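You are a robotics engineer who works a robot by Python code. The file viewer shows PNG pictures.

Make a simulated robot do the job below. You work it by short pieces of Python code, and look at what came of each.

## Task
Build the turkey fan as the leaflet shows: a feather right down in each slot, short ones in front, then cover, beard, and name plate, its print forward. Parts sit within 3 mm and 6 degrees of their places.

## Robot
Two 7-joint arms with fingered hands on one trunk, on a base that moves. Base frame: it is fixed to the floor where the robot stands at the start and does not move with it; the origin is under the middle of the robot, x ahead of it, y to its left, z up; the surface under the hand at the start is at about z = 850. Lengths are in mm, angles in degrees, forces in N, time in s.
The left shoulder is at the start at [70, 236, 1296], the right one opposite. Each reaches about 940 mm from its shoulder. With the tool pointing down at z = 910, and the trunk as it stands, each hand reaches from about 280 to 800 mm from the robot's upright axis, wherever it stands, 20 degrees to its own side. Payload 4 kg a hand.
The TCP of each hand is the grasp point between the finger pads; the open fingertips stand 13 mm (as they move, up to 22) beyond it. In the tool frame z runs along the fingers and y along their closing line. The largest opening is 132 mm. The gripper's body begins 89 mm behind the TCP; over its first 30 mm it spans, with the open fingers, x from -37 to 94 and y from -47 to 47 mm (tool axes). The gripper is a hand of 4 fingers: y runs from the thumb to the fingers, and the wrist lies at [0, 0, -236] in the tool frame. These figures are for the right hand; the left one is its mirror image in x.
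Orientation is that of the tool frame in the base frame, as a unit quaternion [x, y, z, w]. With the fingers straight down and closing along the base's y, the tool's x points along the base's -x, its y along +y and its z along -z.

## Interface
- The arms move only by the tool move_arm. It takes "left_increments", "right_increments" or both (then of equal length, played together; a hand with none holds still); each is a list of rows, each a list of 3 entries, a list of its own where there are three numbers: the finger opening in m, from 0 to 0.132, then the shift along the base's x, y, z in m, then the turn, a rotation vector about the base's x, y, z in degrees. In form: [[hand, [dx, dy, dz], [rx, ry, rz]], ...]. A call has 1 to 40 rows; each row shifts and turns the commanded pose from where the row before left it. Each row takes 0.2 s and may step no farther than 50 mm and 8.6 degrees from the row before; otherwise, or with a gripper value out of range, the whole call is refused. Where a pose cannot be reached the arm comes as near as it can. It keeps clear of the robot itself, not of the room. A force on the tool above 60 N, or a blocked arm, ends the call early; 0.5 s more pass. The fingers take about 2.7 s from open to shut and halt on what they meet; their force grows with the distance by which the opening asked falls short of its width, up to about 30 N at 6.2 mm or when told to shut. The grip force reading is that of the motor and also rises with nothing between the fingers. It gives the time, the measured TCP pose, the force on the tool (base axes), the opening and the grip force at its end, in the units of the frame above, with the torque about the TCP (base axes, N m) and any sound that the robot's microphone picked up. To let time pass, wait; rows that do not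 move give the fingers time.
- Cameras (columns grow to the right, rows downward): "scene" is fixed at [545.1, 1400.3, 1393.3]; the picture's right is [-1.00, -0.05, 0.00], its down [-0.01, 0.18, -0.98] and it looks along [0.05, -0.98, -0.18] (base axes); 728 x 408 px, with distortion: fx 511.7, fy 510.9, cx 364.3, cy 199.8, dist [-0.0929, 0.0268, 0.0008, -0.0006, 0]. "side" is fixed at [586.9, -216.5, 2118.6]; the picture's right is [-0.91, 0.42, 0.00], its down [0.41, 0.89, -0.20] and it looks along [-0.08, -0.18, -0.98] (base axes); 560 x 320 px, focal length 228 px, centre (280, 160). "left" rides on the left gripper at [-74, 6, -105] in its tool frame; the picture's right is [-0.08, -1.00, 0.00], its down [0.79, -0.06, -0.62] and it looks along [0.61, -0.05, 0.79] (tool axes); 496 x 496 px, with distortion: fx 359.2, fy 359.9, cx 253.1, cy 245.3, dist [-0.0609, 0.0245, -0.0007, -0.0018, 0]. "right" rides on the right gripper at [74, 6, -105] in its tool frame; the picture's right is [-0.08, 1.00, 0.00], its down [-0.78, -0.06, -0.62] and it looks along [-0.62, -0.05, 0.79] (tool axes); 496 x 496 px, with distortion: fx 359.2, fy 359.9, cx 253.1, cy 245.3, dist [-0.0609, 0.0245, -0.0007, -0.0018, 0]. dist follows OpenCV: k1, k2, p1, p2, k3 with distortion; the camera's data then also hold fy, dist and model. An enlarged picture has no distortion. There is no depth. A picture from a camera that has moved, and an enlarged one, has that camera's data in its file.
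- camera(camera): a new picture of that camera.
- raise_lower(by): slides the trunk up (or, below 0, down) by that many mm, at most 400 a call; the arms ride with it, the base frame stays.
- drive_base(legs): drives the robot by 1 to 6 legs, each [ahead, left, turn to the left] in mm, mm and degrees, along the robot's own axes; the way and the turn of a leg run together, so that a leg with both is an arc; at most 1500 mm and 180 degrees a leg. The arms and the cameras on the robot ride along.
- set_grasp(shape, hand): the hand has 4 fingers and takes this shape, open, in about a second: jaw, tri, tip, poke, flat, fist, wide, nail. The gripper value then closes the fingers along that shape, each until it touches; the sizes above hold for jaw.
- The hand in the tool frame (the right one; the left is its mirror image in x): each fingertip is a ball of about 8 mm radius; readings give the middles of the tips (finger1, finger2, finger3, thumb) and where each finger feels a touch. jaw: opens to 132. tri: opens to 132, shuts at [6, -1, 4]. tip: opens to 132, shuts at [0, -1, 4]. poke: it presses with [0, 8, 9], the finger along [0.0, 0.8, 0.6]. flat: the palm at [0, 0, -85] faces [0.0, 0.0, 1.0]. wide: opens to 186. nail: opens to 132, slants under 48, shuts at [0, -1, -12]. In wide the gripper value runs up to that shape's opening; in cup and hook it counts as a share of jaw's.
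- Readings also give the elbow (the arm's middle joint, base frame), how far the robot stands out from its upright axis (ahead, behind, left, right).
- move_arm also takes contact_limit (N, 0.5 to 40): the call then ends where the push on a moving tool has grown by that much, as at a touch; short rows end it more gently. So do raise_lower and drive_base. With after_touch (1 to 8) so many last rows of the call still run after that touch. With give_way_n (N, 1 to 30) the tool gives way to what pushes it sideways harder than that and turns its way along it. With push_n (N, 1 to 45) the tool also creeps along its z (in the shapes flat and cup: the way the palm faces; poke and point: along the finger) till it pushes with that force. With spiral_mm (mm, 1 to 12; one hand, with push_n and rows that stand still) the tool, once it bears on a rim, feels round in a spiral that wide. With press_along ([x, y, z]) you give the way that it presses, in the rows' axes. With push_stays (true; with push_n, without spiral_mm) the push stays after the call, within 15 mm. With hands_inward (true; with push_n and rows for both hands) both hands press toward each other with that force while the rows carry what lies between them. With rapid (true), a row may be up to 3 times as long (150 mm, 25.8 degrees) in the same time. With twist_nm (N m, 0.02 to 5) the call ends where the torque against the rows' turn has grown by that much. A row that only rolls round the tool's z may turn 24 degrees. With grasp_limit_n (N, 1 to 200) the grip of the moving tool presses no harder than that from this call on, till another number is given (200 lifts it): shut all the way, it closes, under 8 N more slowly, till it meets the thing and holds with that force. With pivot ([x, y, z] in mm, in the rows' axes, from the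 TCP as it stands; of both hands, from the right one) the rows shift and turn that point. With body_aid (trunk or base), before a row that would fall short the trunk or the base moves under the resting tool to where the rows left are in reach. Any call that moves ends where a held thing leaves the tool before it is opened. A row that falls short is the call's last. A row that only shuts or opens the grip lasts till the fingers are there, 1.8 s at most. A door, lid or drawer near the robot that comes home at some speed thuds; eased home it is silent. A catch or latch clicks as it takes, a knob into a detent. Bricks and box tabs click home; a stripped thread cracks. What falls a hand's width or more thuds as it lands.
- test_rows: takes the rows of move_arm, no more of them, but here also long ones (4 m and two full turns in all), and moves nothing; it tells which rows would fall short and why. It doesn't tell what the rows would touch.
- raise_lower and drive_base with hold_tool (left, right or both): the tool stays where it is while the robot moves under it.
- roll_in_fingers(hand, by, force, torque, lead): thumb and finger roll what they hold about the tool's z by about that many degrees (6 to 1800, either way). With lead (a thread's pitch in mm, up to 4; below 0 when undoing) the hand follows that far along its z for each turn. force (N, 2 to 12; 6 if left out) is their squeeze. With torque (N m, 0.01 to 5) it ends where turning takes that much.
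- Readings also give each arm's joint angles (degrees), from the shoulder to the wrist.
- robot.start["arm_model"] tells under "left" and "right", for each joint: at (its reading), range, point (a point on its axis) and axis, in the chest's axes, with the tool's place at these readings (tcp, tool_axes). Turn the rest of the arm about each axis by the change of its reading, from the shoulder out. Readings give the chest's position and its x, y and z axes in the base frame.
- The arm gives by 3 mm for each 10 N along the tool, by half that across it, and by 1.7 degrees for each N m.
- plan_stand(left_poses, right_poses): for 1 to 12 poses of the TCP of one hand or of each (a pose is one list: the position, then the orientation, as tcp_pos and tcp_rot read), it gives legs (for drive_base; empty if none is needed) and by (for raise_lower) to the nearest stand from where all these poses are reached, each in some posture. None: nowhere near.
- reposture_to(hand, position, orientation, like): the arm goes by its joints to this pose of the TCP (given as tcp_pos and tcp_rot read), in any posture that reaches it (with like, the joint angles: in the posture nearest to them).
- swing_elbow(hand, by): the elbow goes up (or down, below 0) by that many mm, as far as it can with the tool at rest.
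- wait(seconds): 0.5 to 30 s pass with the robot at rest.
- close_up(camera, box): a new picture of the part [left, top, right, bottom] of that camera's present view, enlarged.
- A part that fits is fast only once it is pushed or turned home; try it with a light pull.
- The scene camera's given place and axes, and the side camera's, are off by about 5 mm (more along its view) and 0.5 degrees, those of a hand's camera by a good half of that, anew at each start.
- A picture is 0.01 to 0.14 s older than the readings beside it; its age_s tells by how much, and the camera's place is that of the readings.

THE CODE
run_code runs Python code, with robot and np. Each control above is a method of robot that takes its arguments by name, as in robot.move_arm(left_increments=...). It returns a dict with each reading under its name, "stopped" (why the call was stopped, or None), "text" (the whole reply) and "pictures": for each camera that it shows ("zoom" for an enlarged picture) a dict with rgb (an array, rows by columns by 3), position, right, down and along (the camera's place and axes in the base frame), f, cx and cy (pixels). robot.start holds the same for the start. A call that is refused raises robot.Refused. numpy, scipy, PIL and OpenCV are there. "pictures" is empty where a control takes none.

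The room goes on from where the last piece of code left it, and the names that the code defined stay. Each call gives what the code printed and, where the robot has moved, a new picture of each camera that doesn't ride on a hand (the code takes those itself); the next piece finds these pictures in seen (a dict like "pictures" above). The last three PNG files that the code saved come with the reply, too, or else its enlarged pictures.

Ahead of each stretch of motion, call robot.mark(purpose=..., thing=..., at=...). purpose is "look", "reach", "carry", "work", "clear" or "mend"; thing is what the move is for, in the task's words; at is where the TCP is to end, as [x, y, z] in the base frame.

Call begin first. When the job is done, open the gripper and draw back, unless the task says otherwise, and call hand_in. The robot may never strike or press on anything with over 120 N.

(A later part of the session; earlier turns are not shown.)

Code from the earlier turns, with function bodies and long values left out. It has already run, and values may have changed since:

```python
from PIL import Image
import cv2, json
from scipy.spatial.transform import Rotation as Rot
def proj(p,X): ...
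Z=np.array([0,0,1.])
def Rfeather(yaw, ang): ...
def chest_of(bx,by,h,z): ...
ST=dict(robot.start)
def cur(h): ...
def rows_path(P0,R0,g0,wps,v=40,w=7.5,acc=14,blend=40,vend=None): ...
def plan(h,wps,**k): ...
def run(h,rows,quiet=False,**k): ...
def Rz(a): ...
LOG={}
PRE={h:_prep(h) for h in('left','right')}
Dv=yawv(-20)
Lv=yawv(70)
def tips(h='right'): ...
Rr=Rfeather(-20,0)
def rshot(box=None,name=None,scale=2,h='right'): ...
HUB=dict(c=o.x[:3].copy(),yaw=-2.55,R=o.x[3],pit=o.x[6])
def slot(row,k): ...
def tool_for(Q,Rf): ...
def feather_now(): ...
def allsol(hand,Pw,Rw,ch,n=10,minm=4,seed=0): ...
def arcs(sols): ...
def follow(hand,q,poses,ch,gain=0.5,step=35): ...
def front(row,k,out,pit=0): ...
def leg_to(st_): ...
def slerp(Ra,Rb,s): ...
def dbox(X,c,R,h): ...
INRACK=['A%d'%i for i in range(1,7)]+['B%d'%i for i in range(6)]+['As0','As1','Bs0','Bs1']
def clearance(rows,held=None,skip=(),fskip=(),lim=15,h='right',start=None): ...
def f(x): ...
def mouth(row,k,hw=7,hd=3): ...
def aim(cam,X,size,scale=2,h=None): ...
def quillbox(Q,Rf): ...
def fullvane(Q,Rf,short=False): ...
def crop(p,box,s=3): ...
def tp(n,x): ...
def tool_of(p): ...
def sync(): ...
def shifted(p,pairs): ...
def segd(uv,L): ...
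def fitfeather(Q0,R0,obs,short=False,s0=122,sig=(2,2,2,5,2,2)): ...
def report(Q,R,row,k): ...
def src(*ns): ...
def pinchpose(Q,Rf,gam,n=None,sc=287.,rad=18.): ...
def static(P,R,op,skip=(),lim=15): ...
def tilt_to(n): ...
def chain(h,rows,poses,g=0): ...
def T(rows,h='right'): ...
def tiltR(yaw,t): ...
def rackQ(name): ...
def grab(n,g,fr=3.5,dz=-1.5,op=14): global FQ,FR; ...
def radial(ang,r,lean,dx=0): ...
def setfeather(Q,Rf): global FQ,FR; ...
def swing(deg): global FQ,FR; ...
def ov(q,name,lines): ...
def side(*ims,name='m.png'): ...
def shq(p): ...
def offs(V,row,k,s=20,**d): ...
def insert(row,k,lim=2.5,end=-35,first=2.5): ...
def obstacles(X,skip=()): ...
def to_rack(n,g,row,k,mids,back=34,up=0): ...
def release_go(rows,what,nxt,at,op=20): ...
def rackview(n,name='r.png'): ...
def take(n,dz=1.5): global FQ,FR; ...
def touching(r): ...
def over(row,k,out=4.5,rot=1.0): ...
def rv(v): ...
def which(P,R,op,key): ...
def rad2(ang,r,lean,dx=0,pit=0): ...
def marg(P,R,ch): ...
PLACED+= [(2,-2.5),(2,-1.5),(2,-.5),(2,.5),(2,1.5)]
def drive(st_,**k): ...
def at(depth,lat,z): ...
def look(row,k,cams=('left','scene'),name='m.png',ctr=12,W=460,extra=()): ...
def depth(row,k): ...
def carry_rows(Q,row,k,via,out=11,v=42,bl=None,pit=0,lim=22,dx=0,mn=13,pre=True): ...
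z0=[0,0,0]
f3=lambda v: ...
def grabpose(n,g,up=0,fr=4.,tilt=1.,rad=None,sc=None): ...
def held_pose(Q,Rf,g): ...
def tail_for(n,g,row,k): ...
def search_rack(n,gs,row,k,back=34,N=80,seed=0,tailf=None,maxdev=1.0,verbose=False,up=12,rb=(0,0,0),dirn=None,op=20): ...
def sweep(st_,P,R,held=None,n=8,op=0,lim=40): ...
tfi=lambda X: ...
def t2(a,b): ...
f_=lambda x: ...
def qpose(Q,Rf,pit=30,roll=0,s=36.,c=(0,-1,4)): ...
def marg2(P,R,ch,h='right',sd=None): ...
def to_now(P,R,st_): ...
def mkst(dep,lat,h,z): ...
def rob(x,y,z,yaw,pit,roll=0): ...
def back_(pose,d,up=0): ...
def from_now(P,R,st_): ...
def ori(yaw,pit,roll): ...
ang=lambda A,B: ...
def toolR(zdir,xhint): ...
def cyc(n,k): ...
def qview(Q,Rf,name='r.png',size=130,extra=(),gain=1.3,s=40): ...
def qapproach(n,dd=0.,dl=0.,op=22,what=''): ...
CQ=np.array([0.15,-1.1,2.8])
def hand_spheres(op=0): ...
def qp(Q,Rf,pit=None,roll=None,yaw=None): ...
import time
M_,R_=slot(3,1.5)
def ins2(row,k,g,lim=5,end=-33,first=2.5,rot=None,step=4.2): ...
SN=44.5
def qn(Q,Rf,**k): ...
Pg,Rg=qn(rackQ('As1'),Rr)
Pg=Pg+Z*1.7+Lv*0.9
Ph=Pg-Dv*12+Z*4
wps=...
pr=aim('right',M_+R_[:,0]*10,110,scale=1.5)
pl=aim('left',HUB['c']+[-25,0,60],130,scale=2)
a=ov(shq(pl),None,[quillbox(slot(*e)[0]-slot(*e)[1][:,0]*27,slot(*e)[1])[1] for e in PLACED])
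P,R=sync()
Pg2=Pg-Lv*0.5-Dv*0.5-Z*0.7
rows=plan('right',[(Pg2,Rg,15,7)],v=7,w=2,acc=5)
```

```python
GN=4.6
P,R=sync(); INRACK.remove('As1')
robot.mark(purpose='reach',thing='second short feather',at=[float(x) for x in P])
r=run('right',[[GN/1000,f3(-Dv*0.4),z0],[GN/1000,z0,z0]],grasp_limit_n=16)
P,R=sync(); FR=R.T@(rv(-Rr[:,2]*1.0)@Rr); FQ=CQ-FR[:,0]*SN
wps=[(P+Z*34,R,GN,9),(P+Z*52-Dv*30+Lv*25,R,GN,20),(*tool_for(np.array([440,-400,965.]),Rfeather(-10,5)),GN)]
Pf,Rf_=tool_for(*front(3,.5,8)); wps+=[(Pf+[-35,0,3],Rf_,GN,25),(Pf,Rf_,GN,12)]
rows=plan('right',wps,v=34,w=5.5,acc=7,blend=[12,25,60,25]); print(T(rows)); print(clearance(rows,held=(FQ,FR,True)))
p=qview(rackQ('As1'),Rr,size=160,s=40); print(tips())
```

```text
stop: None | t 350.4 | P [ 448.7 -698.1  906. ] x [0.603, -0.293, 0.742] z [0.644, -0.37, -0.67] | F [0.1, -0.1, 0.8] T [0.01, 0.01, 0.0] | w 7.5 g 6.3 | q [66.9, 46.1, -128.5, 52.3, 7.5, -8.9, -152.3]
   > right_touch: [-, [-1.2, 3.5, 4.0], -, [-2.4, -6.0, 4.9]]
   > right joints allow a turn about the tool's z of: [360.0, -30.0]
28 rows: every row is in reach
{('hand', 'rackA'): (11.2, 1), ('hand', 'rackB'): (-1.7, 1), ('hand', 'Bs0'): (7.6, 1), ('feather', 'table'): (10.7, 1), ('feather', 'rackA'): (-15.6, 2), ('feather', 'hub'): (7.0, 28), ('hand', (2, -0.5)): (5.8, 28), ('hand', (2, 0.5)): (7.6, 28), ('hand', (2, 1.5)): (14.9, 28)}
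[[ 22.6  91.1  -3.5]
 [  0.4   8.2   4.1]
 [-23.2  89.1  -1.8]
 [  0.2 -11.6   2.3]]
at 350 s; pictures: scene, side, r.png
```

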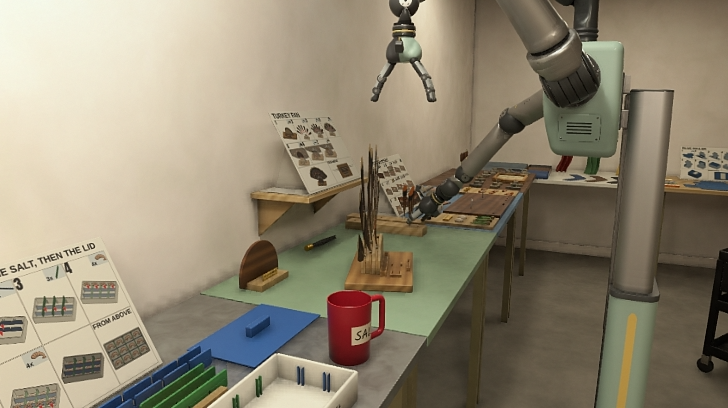

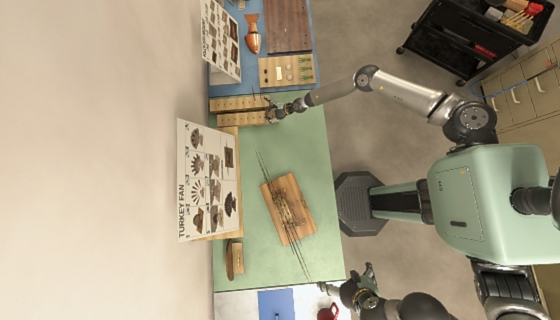

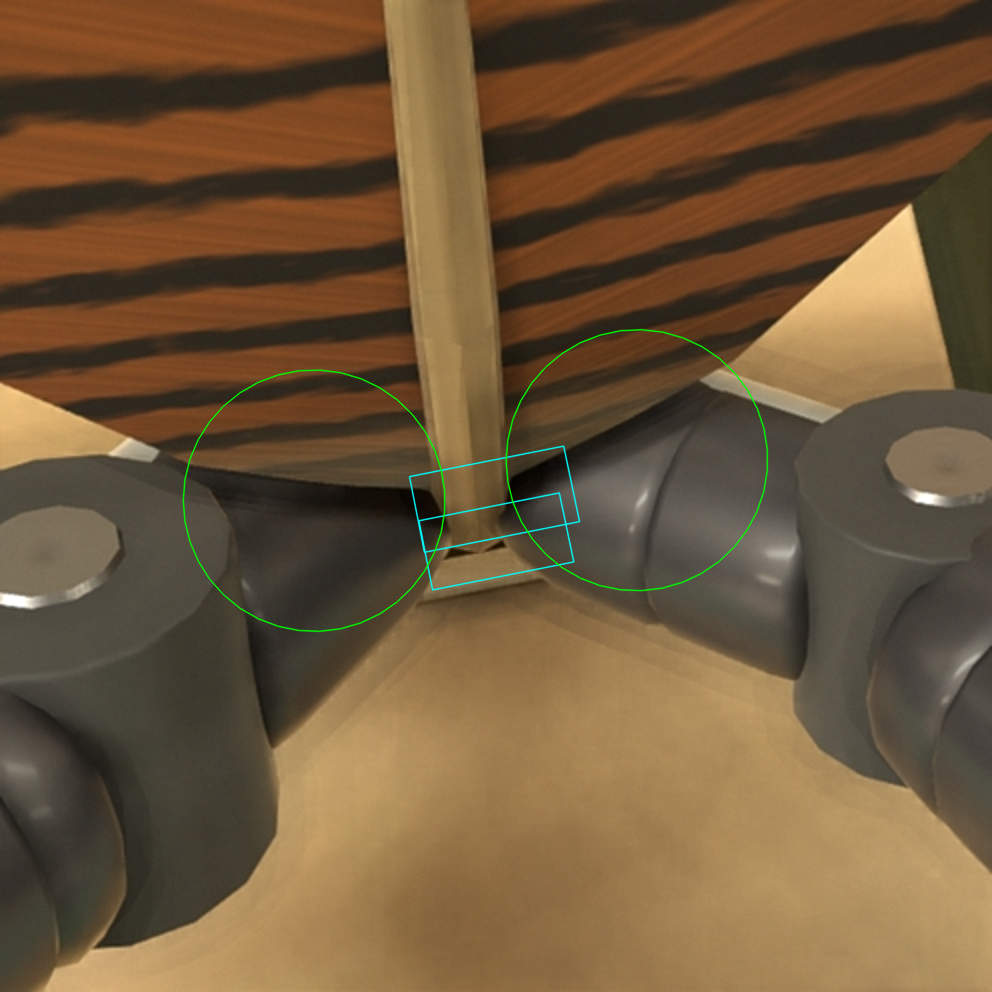

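```python
robot.mark(purpose='carry',thing='second short feather to its front slot',at=[float(x) for x in Pf])
r=run('right',rows); time.sleep(2)
def sview(row,k):
    sync(); M_,R_=slot(row,k); Q,Rf=feather_now(); report(Q,Rf,row,k)
    pr=aim('right',M_+R_[:,0]*15,90,scale=2); a=ov(shq(pr),None,[mouth(row,k)]); Image.fromarray(np.clip(a*1.25,0,255).astype(np.uint8)).save('a.png')
    p=rshot([0,0,496,496],None,1,'right'); a=ov(shq(p),None,[fullvane(Q,Rf,True),np.array([Q+Rf[:,0]*s for s in(40,150)])])
    ims=[cv2.resize(a,(600,600))]
    for cam,sz in(('scene',100),('left',100)):
        q=shq(aim(cam,M_+R_[:,0]*70,sz,scale=1)); b=ov(q,None,[mouth(row,k),fullvane(Q,Rf,True)]+quillbox(Q,Rf)[:2]); 
        if cam=='scene': w=b.shape[1]; b=b[:,w//2-204:w//2+204]
        ims.append(cv2.resize(b,(600,600),interpolation=cv2.INTER_CUBIC))
    side(*ims,name='m.png'); q=shq(pr)
    print('model quill front edges',proj(q,np.array([Q+Rf@[0,-5,-2.5],Q+Rf@[0,5,-2.5],Q+Rf@[40,-5,-2.5],Q+Rf@[40,5,-2.5]])).round(0).tolist())
    print('model mouth front edge',proj(q,np.array([M_+R_@[0,-5,-2.5],M_+R_@[0,5,-2.5]])).round(0).tolist(),'px/mm',q['f']/np.linalg.norm(M_-q['position'])); return q
q=sview(3,.5)
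```

```text
stop: None | t 357.2 | P [ 571.3 -144.8 1029. ] x [0.669, 0.085, 0.738] z [0.721, -0.317, -0.617] | F [-0.9, -0.5, 0.1] T [0.01, 0.0, 0.01] | w 3.5 g 1.0 | q [64.5, 11.6, -97.2, 90.5, -43.5, -73.9, -150.3]
   > right_touch: [-, [-0.9, 2.5, 5.0], -, [0.0, -2.3, 3.7]]
   > right joints allow a turn about the tool's z of: [290.0, -90.0]
  quill in slot frame: out 9.0 right -0.4 back 0.7 | roll 0.1, about y 0.14, about z -0.11
model quill front edges [[388.0, 583.0], [605.0, 539.0], [335.0, 422.0], [613.0, 366.0]]
model mouth front edge [[407.0, 622.0], [614.0, 581.0]] px/mm 20.99489427072269
at 357 s; pictures: scene, side, a.png, m.png
```

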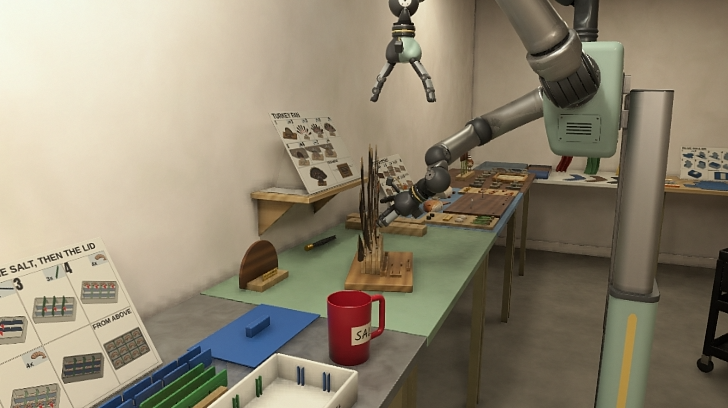

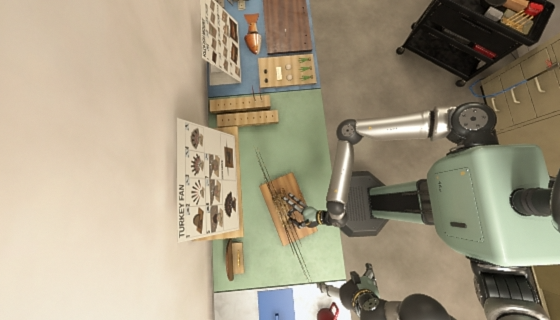

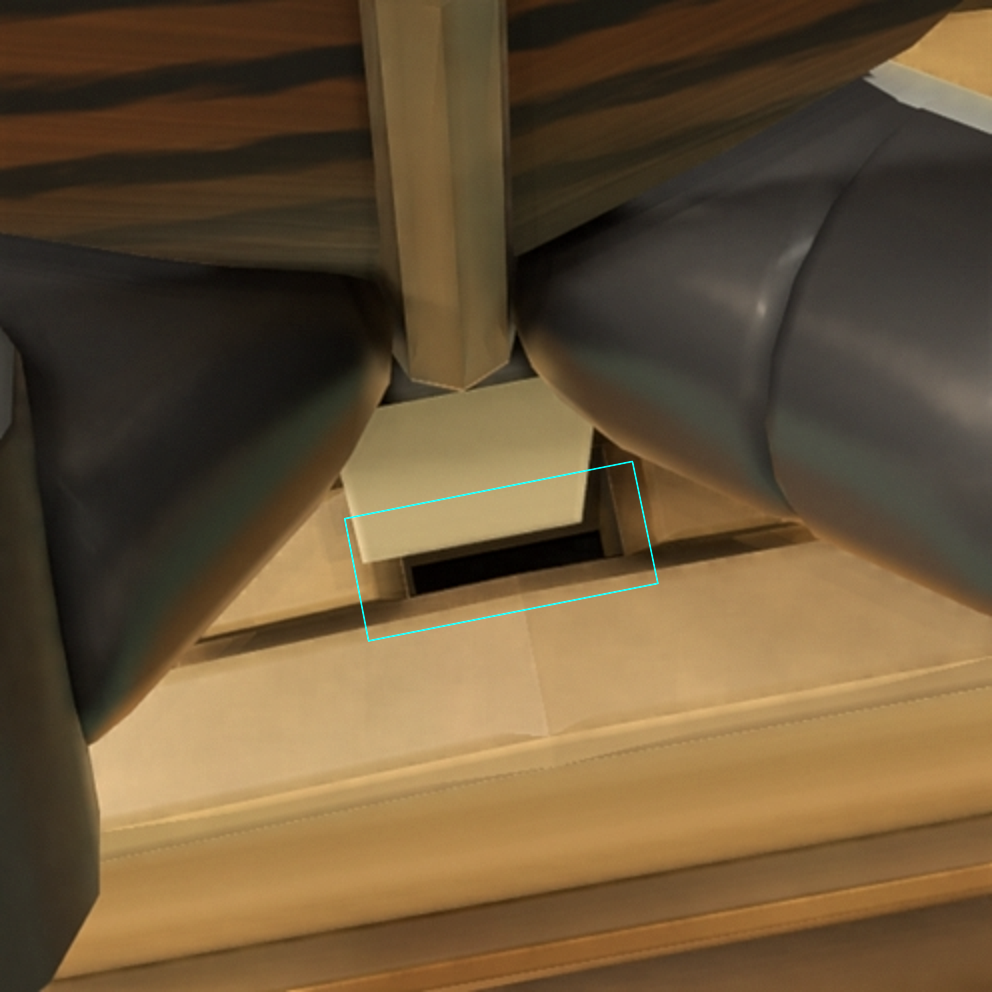

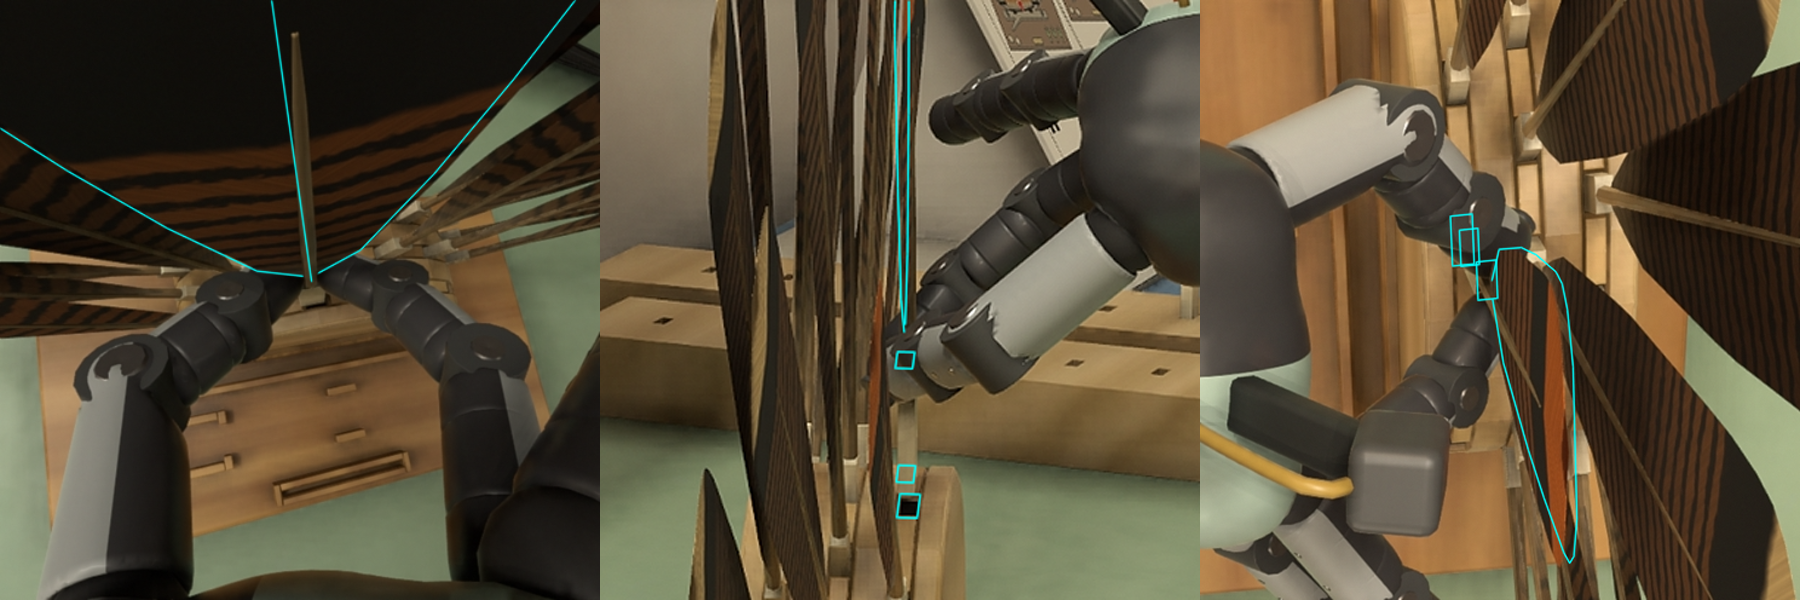

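```python
def ins3(row,k,g,lim=4,end=-31.5,first=2.5,step=4.2):
    P,R=cur('right'); Q,Rf=feather_now(); M_,R_=slot(row,k)
    P1,R1=tool_for(M_+R_[:,0]*first,R_); dr=Rot.from_matrix(R1@R.T).as_rotvec(degrees=True); n=max(1,int(np.ceil(np.linalg.norm(P1-P)/4.5)))
    rows=[[g/1000,f3((P1-P)/n),[float(x) for x in dr/n]]]*n; L=first-end; m=int(np.ceil(L/step)); rows+=[[g/1000,f3(-R_[:,0]*L/m),z0]]*m
    robot.mark(purpose='carry',thing='short feather into its front slot',at=[float(x) for x in P1-R_[:,0]*(first+27)])
    r=run('right',rows,contact_limit=lim); sync(); report(*feather_now(),row,k); return r
M_,R_=slot(3,.5); Q,Rf=feather_now(); setfeather(M_+R_@[9,-1.5,0.5],rv(R_[:,2]*1.3)@Rf)
r=ins3(3,.5,GN)
time.sleep(2); q=sview(3,.5)
```

```text
stop: stopped in row 11 (right hand): the force on the tool changed by as much as was asked; the commanded pose now lies on the row's line, as far along as the tool got | t 360.1 | P [ 571.  -155.6  996.2] x [0.671, 0.099, 0.735] z [0.72, -0.325, -0.614] | F [1.1, 0.3, 1.2] T [0.01, -0.01, 0.04] | w 3.9 g 3.4 | q [66.7, 10.3, -105.7, 87.1, -37.2, -71.0, -149.3]
   > right_touch: [-, [-1.8, 3.3, 6.1], -, [-2.9, -4.5, 6.0]]
   > right joints allow a turn about the tool's z of: [280.0, -80.0]
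   > stopped in row 11 (right hand): the force on the tool changed by as much as was asked; the commanded pose now lies on the row's line, as far along as the tool got
  quill in slot frame: out -26.2 right 0.3 back -0.6 | roll 0.1, about y -0.01, about z 0.22
  quill in slot frame: out -26.2 right 0.3 back -0.6 | roll 0.1, about y -0.01, about z 0.22
model quill front edges [[419.0, 778.0], [636.0, 735.0], [385.0, 614.0], [662.0, 560.0]]
model mouth front edge [[385.0, 668.0], [638.0, 618.0]] px/mm 25.712559019754025
at 360 s; pictures: scene, side, a.png, m.png
```

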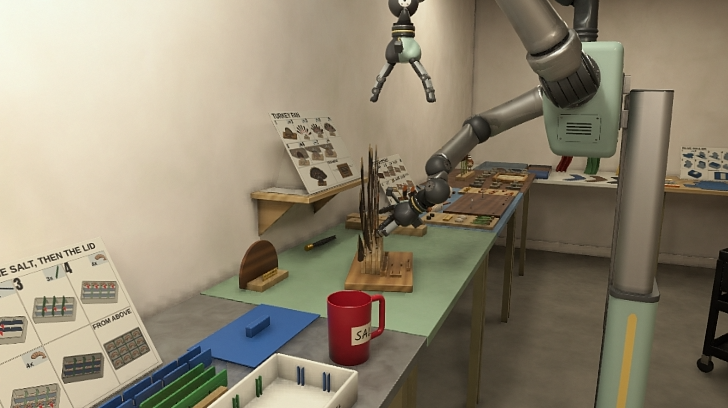

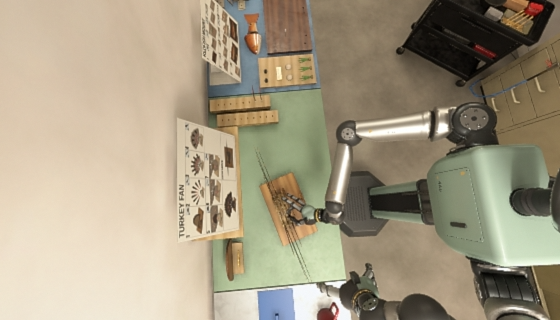

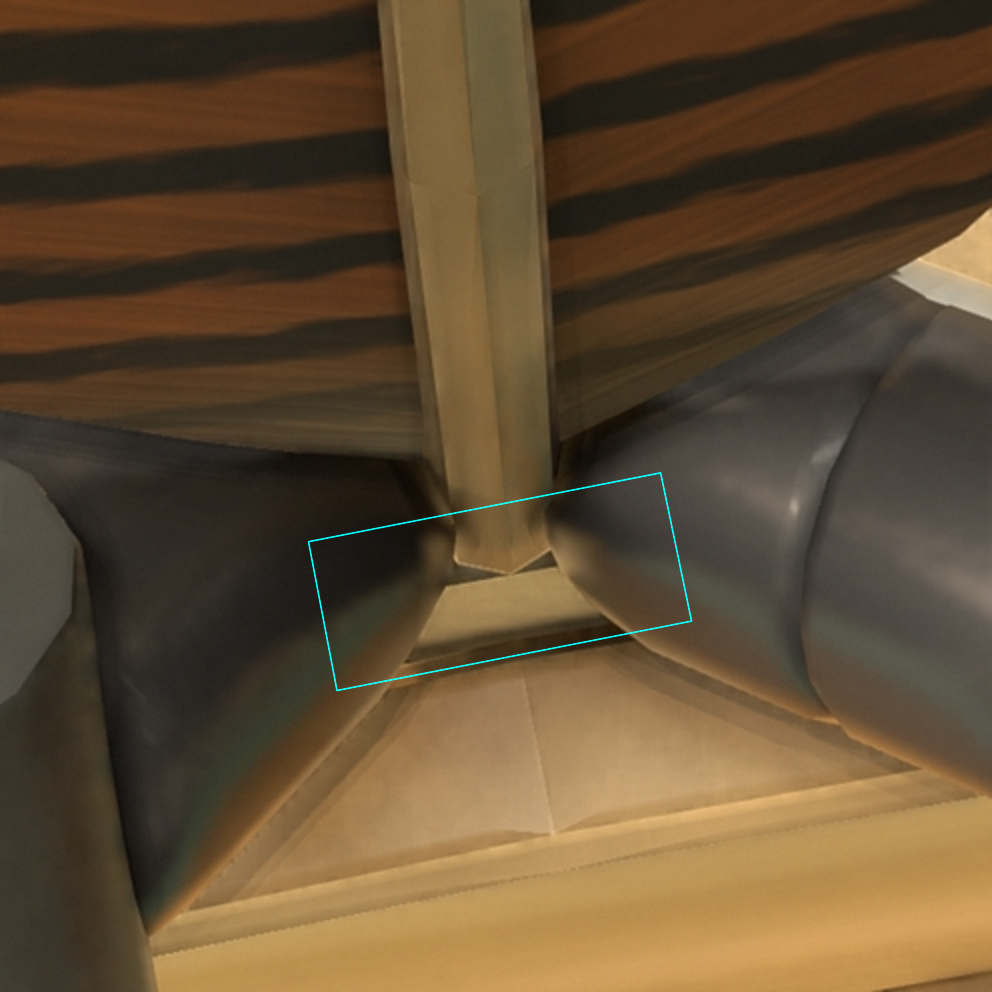

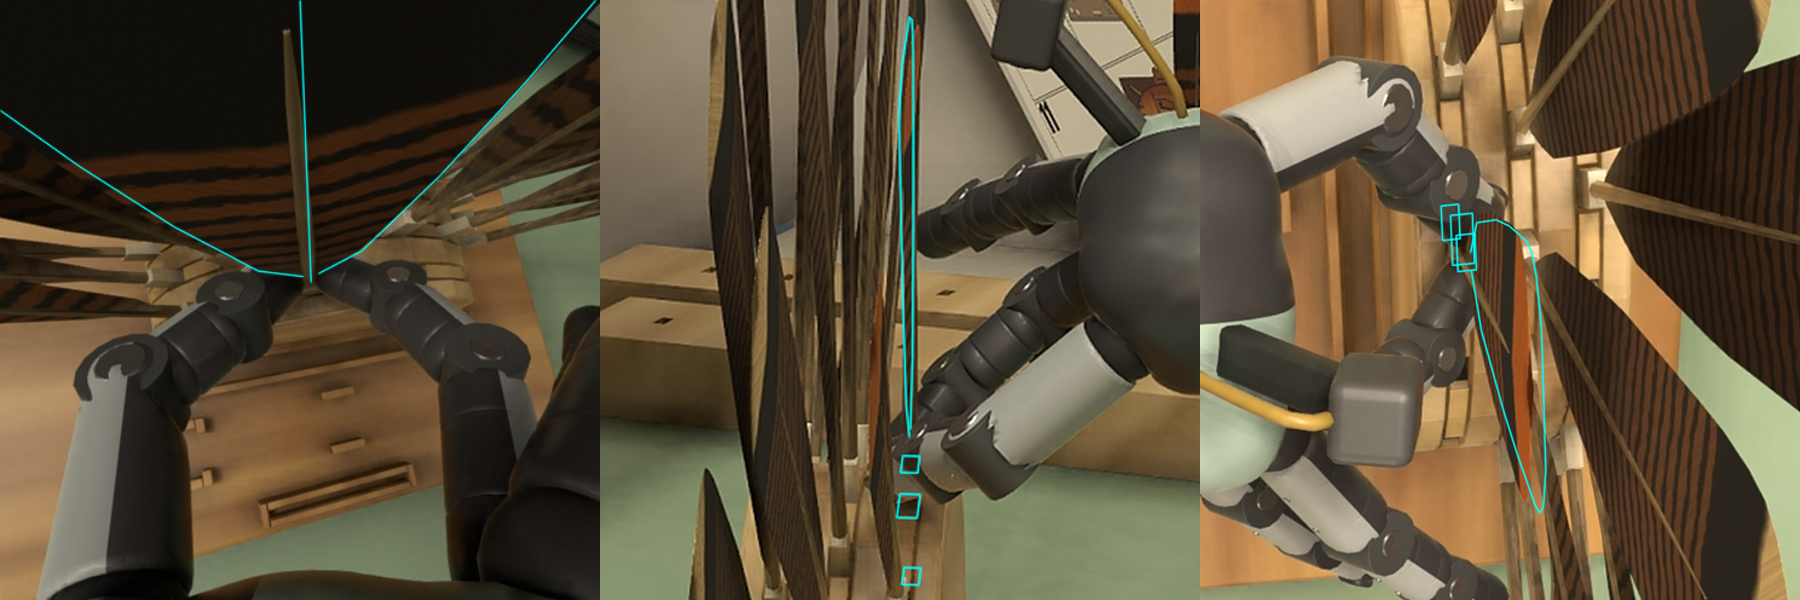

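```python
PLACED.append((3,.5))
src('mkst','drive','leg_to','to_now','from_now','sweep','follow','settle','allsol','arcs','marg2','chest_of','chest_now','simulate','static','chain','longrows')
print(ST.get('robot x, y, heading'), [k for k in ST])
```

```text
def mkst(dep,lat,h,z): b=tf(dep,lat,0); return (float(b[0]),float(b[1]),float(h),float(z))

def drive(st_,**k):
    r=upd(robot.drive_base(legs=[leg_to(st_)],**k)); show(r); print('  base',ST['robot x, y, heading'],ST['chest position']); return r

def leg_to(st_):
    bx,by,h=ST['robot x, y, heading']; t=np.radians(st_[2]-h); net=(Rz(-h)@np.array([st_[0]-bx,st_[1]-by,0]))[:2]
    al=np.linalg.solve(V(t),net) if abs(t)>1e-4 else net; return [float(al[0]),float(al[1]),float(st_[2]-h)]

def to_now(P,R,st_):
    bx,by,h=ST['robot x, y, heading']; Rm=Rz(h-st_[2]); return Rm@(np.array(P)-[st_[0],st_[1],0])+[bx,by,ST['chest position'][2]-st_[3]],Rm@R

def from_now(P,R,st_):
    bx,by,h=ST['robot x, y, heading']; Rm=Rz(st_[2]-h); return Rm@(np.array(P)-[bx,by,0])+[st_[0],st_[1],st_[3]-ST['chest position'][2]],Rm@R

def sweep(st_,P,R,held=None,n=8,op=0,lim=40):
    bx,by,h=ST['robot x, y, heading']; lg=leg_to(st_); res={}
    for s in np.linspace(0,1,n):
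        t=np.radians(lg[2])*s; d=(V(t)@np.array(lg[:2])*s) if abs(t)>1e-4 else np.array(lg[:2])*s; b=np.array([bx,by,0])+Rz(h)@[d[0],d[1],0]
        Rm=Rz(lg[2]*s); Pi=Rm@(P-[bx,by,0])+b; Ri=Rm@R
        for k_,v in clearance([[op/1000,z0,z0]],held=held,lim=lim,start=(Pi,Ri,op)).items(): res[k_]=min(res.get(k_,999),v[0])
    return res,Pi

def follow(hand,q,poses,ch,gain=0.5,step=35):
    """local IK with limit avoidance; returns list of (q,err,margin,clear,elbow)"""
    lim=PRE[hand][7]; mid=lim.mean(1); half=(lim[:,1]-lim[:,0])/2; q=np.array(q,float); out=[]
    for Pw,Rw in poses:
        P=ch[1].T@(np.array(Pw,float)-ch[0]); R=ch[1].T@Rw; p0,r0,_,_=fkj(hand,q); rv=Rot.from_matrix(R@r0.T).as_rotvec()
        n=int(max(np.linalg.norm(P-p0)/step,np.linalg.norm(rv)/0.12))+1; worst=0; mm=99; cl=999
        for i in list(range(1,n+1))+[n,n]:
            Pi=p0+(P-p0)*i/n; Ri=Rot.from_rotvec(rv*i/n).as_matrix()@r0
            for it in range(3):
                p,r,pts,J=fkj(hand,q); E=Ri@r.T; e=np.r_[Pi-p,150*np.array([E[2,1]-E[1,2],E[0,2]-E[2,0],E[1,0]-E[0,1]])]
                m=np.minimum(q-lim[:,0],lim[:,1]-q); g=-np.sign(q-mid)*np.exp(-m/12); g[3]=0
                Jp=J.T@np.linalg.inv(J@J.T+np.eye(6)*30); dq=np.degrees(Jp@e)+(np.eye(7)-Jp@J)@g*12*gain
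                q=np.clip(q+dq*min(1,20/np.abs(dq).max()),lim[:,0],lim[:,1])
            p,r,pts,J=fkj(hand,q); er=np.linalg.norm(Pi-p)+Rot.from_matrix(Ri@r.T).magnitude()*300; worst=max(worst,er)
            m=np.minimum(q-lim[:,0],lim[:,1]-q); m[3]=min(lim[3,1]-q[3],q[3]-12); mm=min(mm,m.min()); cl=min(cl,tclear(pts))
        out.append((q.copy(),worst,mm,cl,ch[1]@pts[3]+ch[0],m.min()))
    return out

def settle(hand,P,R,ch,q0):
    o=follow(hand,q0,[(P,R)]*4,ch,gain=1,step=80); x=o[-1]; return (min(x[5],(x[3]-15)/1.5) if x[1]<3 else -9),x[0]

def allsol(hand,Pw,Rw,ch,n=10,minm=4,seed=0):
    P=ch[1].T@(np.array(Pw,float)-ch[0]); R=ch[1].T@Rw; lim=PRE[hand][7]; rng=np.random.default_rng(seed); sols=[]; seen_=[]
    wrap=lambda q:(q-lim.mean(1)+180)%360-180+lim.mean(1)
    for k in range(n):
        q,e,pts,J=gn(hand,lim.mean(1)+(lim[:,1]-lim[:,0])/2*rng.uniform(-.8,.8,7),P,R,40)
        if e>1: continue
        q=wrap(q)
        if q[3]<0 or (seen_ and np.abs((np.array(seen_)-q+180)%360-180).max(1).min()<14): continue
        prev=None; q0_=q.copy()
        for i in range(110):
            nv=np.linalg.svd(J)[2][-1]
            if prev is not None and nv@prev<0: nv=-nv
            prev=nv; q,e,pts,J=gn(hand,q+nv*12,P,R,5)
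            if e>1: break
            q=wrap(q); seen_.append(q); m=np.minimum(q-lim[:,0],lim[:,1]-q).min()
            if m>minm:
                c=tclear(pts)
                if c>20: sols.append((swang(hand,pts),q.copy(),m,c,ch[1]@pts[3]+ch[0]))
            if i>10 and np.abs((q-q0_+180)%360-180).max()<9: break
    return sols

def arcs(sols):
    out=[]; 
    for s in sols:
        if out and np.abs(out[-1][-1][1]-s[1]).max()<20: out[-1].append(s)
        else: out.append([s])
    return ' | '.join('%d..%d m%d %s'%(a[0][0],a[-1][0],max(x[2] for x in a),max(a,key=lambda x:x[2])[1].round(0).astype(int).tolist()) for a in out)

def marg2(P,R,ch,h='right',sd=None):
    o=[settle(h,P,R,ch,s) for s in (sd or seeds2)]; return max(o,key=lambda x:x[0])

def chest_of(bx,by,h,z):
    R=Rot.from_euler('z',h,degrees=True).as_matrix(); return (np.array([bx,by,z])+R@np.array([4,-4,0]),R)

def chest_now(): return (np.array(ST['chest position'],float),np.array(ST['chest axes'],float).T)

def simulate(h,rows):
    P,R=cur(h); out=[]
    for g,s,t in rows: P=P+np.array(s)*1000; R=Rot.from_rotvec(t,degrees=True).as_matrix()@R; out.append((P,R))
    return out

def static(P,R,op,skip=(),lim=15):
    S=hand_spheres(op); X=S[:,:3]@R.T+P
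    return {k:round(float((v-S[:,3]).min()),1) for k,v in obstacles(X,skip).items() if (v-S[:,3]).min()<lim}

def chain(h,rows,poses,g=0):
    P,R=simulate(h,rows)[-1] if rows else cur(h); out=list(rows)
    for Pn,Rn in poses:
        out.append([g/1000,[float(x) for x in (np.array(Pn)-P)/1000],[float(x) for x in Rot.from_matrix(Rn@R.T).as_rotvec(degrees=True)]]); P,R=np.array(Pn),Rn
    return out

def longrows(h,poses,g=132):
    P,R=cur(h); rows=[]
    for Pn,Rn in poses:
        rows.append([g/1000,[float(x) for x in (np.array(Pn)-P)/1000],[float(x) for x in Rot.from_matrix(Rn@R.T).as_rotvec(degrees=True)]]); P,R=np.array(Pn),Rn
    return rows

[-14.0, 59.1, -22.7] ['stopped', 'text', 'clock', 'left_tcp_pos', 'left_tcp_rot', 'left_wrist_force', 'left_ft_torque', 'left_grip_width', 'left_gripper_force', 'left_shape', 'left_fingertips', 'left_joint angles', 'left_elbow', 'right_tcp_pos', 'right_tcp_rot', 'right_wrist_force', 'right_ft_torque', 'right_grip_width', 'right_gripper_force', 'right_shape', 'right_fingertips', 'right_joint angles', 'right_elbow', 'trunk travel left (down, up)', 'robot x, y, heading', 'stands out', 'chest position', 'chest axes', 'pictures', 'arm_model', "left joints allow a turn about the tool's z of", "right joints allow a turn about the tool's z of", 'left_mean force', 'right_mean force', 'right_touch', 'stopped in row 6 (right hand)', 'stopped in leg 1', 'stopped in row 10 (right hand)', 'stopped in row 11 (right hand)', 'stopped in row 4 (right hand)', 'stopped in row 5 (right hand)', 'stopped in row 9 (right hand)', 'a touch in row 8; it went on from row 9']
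at 360 s; pictures: none, as the robot has not moved
```

```python
def cyc2(n,k):
    a=qn(rackQ(n),Rr); b=qn(*front(3,k,8)); c=qn(*front(3,k,-27))
    return [back_(a,45),a,(a[0]+Z*40,a[1]),(b[0]+[-45,0,25],b[1]),b,c,back_(c,45)]
print([ (k,static(*qn(*front(3,k,-28)),4),static(*qn(*front(3,k,-28)),20)) for k in(-.5,-1.5)])
print([ (n,static(*qn(rackQ(n),Rr),4,skip=('Bs0',) if n=='Bs1' else ())) for n in('Bs0','Bs1')])
q0=np.array(ST['right_joint angles'],float); poses=cyc2('Bs0',-.5)+cyc2('Bs1',-1.5)
res=[]
for dep in(0,60,110,150):
  for lat in(50,-30,-110,-190):
    for h in(-23,-35,-10):
      for z in(1457,1380):
        st_=mkst(dep,lat,h,z); ch=chest_of(*st_); o=follow('right',q0,[back_(cur('right'),45)]+poses,ch)[1:]
        res.append((min(x[2] for x in o),max(x[1] for x in o),min(x[3] for x in o),dep,lat,h,z))
for r_ in sorted([r_ for r_ in res if r_[1]<4],reverse=True)[:25]: print(np.round(r_,0))
print(tfi(np.array([-14,59.1,0])))
```

```text
[(-0.5, {'hub': 5.5, (2, -2.5): 5.7, (2, -1.5): 13.9, (2, -0.5): 4.9, (3, 0.5): 14.0}, {'hub': 6.4, (2, -1.5): 11.1, (2, -0.5): 5.2, (3, 0.5): 10.5}), (-1.5, {'cradles': 4.2, 'hub': 5.5, (2, -2.5): 8.5, (2, -1.5): 5.7}, {'plate': 12.3, 'hub': 6.4, (2, -2.5): 9.6, (2, -1.5): 3.7})]
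[('Bs0', {'rackB': 7.9, 'Bs0': -3.9}), ('Bs1', {'rackB': 7.9, 'Bs1': -3.9})]
[  13.    0.   18.    0.  -30.  -35. 1380.]
[  12.    0.   15.    0. -110.  -23. 1380.]
[  11.    0.   15.    0. -190.  -10. 1380.]
[  10.    0.   15.    0. -110.  -23. 1457.]
[   9.    0.   19.   60.  -30.  -35. 1380.]
[   8.    0.   36.    0.  -30.  -23. 1380.]
[   7.    0.   15.   60. -110.  -23. 1380.]
[   7.    0.   35.    0. -110.  -10. 1380.]
[   7.    0.   -2.  110. -110.  -35. 1380.]
[   6.    0.   38.    0.  -30.  -23. 1457.]
[   6.    0.   -2.   60. -110.  -35. 1380.]
[   6.    0.   -1.    0. -190.  -23. 1457.]
[   6.    0.   -1.    0. -190.  -23. 1380.]
[   6.    0.   -4.  110. -190.  -35. 1380.]
[   6.    0.   41.   60.   50.  -35. 1380.]
[   6.    0.   -3.   60. -190.  -35. 1457.]
[   6.    0.   -4.   60. -190.  -23. 1380.]
[   6.    0.   -3.   60. -190.  -35. 1380.]
[   5.    0.   -3.   60. -110.  -35. 1457.]
[   5.    0.   -1.    0. -110.  -35. 1457.]
[   5.    0.   -2.    0. -110.  -35. 1380.]
[   5.    0.   16.    0. -190.  -10. 1457.]
[   5.    0.   57.    0.   50.  -23. 1380.]
[   4.    0.   -1.    0. -190.  -35. 1380.]
[   3.    0.   19.   60.  -30.  -35. 1457.]
[-33.4  50.7   0. ]
at 360 s; pictures: none, as the robot has not moved
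```

```python
for c in [(0,-110,-23,1457),(0,-70,-28,1457),(-30,-90,-23,1457),(0,-30,-35,1380),(-30,-110,-23,1400),(-30,-60,-30,1457)]:
    ch=chest_of(*mkst(*c)); o=follow('right',q0,[back_(cur('right'),45)]+poses,ch)[1:]
    print(c,[(int(x[2]),int(x[3]),int(x[1])) for x in o]); print('    ',o[8][0].round(0),o[11][0].round(0),o[12][0].round(0))
print(PRE['right'][7])
BC=np.array([841,-413,862.]); BT=np.array([752,-582,862.]); ub=(BC-BT)/np.linalg.norm(BC-BT); nb=np.cross(ub,Z)
def bpose(d,pit=47,roll=0,yaw=0,up=False):
    """pinch d mm from the cap end"""
    u=Rz(-yaw)@ub; n=np.cross(u,Z); p=np.radians(pit); z=u*np.cos(p)-Z*np.sin(p); y=n if up else -n; R=np.stack([np.cross(y,z),y,z],1)
    R=rv(u*roll*(1 if up else -1))@R; return BC-ub*d-R@CQ,R
for up in(False,True):
    P,R=bpose(125,47,8,0,up); print(up,R[:,1].round(2),tfi(P-R[:,2]*236))
    for c in [(0,-110,-23,1457),(100,-250,-10,1400),(140,-300,0,1350),(140,-400,10,1350),(140,-250,-20,1300)]:
        print('  ',c,arcs(allsol('right',P,R,chest_of(*mkst(*c)))))
```

```text
(0, -110, -23, 1457) [(9, 15, 0), (16, 98, 0), (15, 102, 0), (15, 52, 0), (31, 45, 0), (28, 40, 0), (30, 44, 0), (16, 53, 0), (18, 91, 0), (17, 95, 0), (18, 79, 0), (34, 69, 0), (34, 62, 0), (33, 68, 0)]
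     [  66.   40. -125.   52.    3.  -13. -153.] [  65.   24. -108.   85.    1.  -20. -137.] [  62.   20. -109.   81.    3.  -20. -138.]
(0, -70, -28, 1457) [(10, 17, 0), (16, 89, 0), (16, 93, 0), (15, 53, 0), (30, 45, 0), (28, 40, 0), (30, 44, 0), (16, 54, 0), (18, 79, 0), (18, 84, 0), (18, 77, 0), (33, 67, 0), (33, 61, 0), (32, 66, 0)]
     [  64.   31. -125.   36.    3.   -3. -152.] [  66.   23. -109.   83.   -0.  -15. -138.] [  63.   19. -110.   79.    2.  -15. -139.]
(-30, -90, -23, 1457) [(13, 19, 0), (18, 93, 0), (17, 96, 0), (16, 56, 0), (32, 48, 0), (29, 43, 0), (32, 47, 0), (17, 56, 0), (19, 83, 0), (19, 87, 0), (20, 80, 0), (35, 69, 0), (35, 63, 0), (34, 69, 0)]
     [  63.   33. -123.   35.    2.   -4. -151.] [  66.   24. -108.   80.   -0.  -14. -136.] [  63.   20. -108.   76.    2.  -15. -137.]
(0, -30, -35, 1380) [(12, 17, 0), (14, 86, 0), (15, 89, 0), (15, 50, 0), (28, 43, 0), (27, 40, 0), (29, 44, 0), (14, 53, 0), (16, 75, 0), (17, 79, 0), (18, 77, 0), (38, 67, 0), (36, 62, 0), (37, 67, 0)]
     [  73.   28. -126.   37.   -4.    2. -154.] [  74.   22. -107.   88.   -9.  -12. -134.] [  71.   19. -108.   86.   -7.  -14. -135.]
(-30, -110, -23, 1400) [(14, 15, 0), (15, 101, 0), (16, 104, 0), (16, 51, 0), (30, 45, 0), (28, 41, 0), (30, 45, 0), (16, 54, 0), (17, 94, 0), (18, 97, 0), (19, 80, 0), (39, 71, 0), (38, 65, 0), (38, 70, 0)]
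     [  73.   42. -123.   56.   -4.  -12. -153.] [  71.   25. -105.   87.   -7.  -19. -132.] [  68.   21. -106.   83.   -4.  -20. -133.]
(-30, -60, -30, 1457) [(13, 14, 0), (18, 75, 0), (18, 80, 0), (17, 49, 0), (27, 40, 0), (25, 35, 0), (27, 40, 0), (17, 49, 0), (-5, 56, 25), (-10, -44, 1672), (-10, -25, 660), (-10, -21, 1955), (-10, -13, 1695), (-10, -13, 1669)]
     [  57.   16. -122.    7.    1.   12. -151.] [ 170.   10.  -65.    2.  -72.    3. -172.] [ 170.  -23.   -6.    2.  -84.   13. -172.]
[[ -66.  170.]
 [ -23.  147.]
 [-147.  147.]
 [   2.  144.]
 [ -84.   84.]
 [-115.  115.]
 [-172.  172.]]
False [-0.88  0.46 -0.14] [ 867.4 -382.1 1034.9]
   (0, -110, -23, 1457) 
   (100, -250, -10, 1400) 
   (140, -300, 0, 1350) 0..-136 m42 [69, 30, -104, 46, -21, 25, -36] | 176..127 m21 [72, -1, 113, 25, 58, -31, 85] | 19..19 m21 [44, -2, 41, 40, -40, -66, -150]
   (140, -400, 10, 1350) 5..-133 m49 [67, 35, -97, 51, -22, 16, -33] | 157..124 m20 [76, -3, 123, 38, 56, -28, 81] | 17..17 m21 [40, -1, 39, 46, -41, -62, -140]
   (140, -250, -20, 1300) 
True [ 0.88 -0.46 -0.14] [ 917.7 -389.2 1034.7]
   (0, -110, -23, 1457) 
   (100, -250, -10, 1400) 
   (140, -300, 0, 1350) 
   (140, -400, 10, 1350) -129..-129 m8 [71, 22, -139, 26, 16, 46, -161] | -133..173 m16 [68, 20, -107, 19, -26, 47, 156] | 50..-59 m24 [53, 2, 53, 26, -16, -72, 18] | 142..64 m22 [57, -1, 60, 27, 14, -73, -11]
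   (140, -250, -20, 1300)
at 360 s; pictures: none, as the robot has not moved
```

```python
S2=mkst(-12,-105,-23,ST['chest position'][2])
P,R=sync(); Pg,Rg=qn(rackQ('Bs0'),Rr); Pg=Pg+Z*1.7+Lv*0.4; Ph=Pg-Dv*12+Z*4
Pp,Rp=to_now(Ph-Dv*70+Z*40,Rg,S2)
wps=[(P-R[:,2]*26+[-16,0,0],R,20,18),(P+[-110,-60,10],slerp(R,Rp,.3),20),(Pp,Rp,20)]
rows=rows_path(P,R,20,wps,v=38,w=6.5,acc=9,blend=[15,60]); print(T(rows)); print(clearance(rows,start=(P,R,20))); print(sweep(S2,Pp,Rp,op=20), leg_to(S2))
```

```text
19 rows: every row is in reach
{('hand', 'hub'): (9.6, 1), ('hand', (2, 0.5)): (14.7, 1), ('hand', (2, 1.5)): (9.8, 1), ('hand', (3, 1.5)): (13.3, 1), ('hand', (3, 0.5)): (2.8, 1)}
Traceback (most recent call last):
  File "code223", line 5, in <module>
    rows=rows_path(P,R,20,wps,v=38,w=6.5,acc=9,blend=[15,60]); print(T(rows)); print(clearance(rows,start=(P,R,20))); print(sweep(S2,Pp,Rp,op=20), leg_to(S2))
                                                                                                                            ~~~~~^^^^^^^^^^^^^^^^
  File "code174", line 10, in sweep
    bx,by,h=ST['robot x, y, heading']; lg=leg_to(st_); res={}
                                          ~~~~~~^^^^^
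  File "code47", line 7, in leg_to
    al=np.linalg.solve(V(t),net) if abs(t)>1e-4 else net; return [float(al[0]),float(al[1]),float(st_[2]-h)]
                       ~^^^
TypeError: 'dict' object is not callable
at 360 s; pictures: scene, side
```

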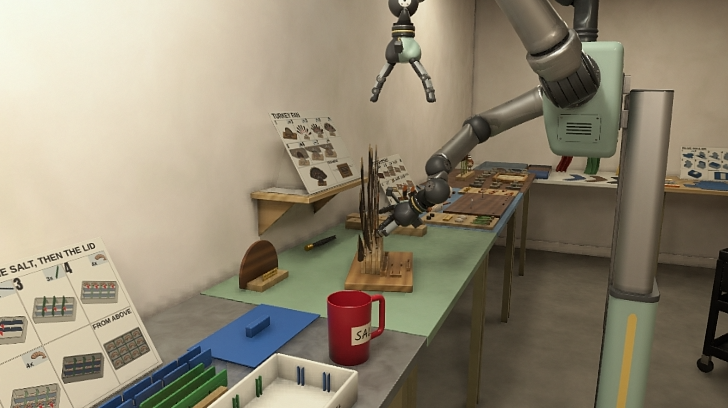

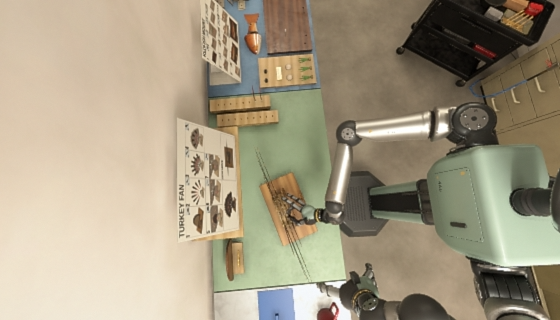

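```python
def VM(t): return np.array([[np.sin(t)/t,-(1-np.cos(t))/t],[(1-np.cos(t))/t,np.sin(t)/t]]) if abs(t)>1e-5 else np.eye(2)
def leg_to(st_):
    bx,by,h=ST['robot x, y, heading']; t=np.radians(st_[2]-h); net=(Rz(-h)@np.array([st_[0]-bx,st_[1]-by,0]))[:2]
    al=np.linalg.solve(VM(t),net); return [float(al[0]),float(al[1]),float(st_[2]-h)]
def sweep(st_,P,R,held=None,n=8,op=0,lim=40):
    bx,by,h=ST['robot x, y, heading']; lg=leg_to(st_); res={}
    for s in np.linspace(0,1,n):
        t=np.radians(lg[2])*s; d=VM(t)@np.array(lg[:2])*s; b=np.array([bx,by,0])+Rz(h)@[d[0],d[1],0]
        Rm=Rz(lg[2]*s); Pi=Rm@(P-[bx,by,0])+b; Ri=Rm@R
        for k_,v in clearance([[op/1000,z0,z0]],held=held,lim=lim,start=(Pi,Ri,op)).items(): res[k_]=min(res.get(k_,999),v[0])
    return res,Pi
print(sweep(S2,Pp,Rp,op=20), leg_to(S2))
```

```text
({}, array([ 356.28, -768.95,  950.  ])) [29.086671809036943, -154.4925881351263, -0.3000000000000007]
at 360 s; pictures: none, as the robot has not moved
```

```python
r=release_go(rows,'second short feather','third short feather',Ph)
r=drive(S2); time.sleep(2)
P,R=sync(); print(tfi(P)); p=qview(rackQ('Bs0'),Rr,size=300,s=40)
pl=aim('left',HUB['c']+[-25,0,60],130,scale=2); a=ov(shq(pl),None,[quillbox(slot(*e)[0]-slot(*e)[1][:,0]*26.5,slot(*e)[1])[1] for e in PLACED]+[mouth(3,-.5),mouth(3,-1.5)]); Image.fromarray(a).save('b.png')
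```

```text
stop: None | t 366.6 | P [ 391.9 -612.1  950.7] x [0.608, -0.286, 0.741] z [0.644, -0.369, -0.671] | F [-0.6, 1.3, 0.7] T [0.02, 0.03, -0.02] | w 20.5 g 0.1 | q [78.2, 60.8, -133.5, 87.6, 7.6, -27.6, -161.2]
   > right joints allow a turn about the tool's z of: [360.0, -10.0]
stop: None | t 368.6 | P [ 356.4 -768.3  949.1] x [0.607, -0.292, 0.739] z [0.64, -0.373, -0.672] | F [0.0, 0.7, -0.5] T [0.05, 0.02, -0.01] | w 20.5 g 0.1 | q [78.2, 60.8, -133.5, 87.5, 7.6, -27.6, -161.2]
  base [-40.2, -96.1, -23.0] [-40.6, -102.6, 1454.8]
[ 597.9 -601.4  948.9]
at 369 s; pictures: scene, side, r.png, b.png
```

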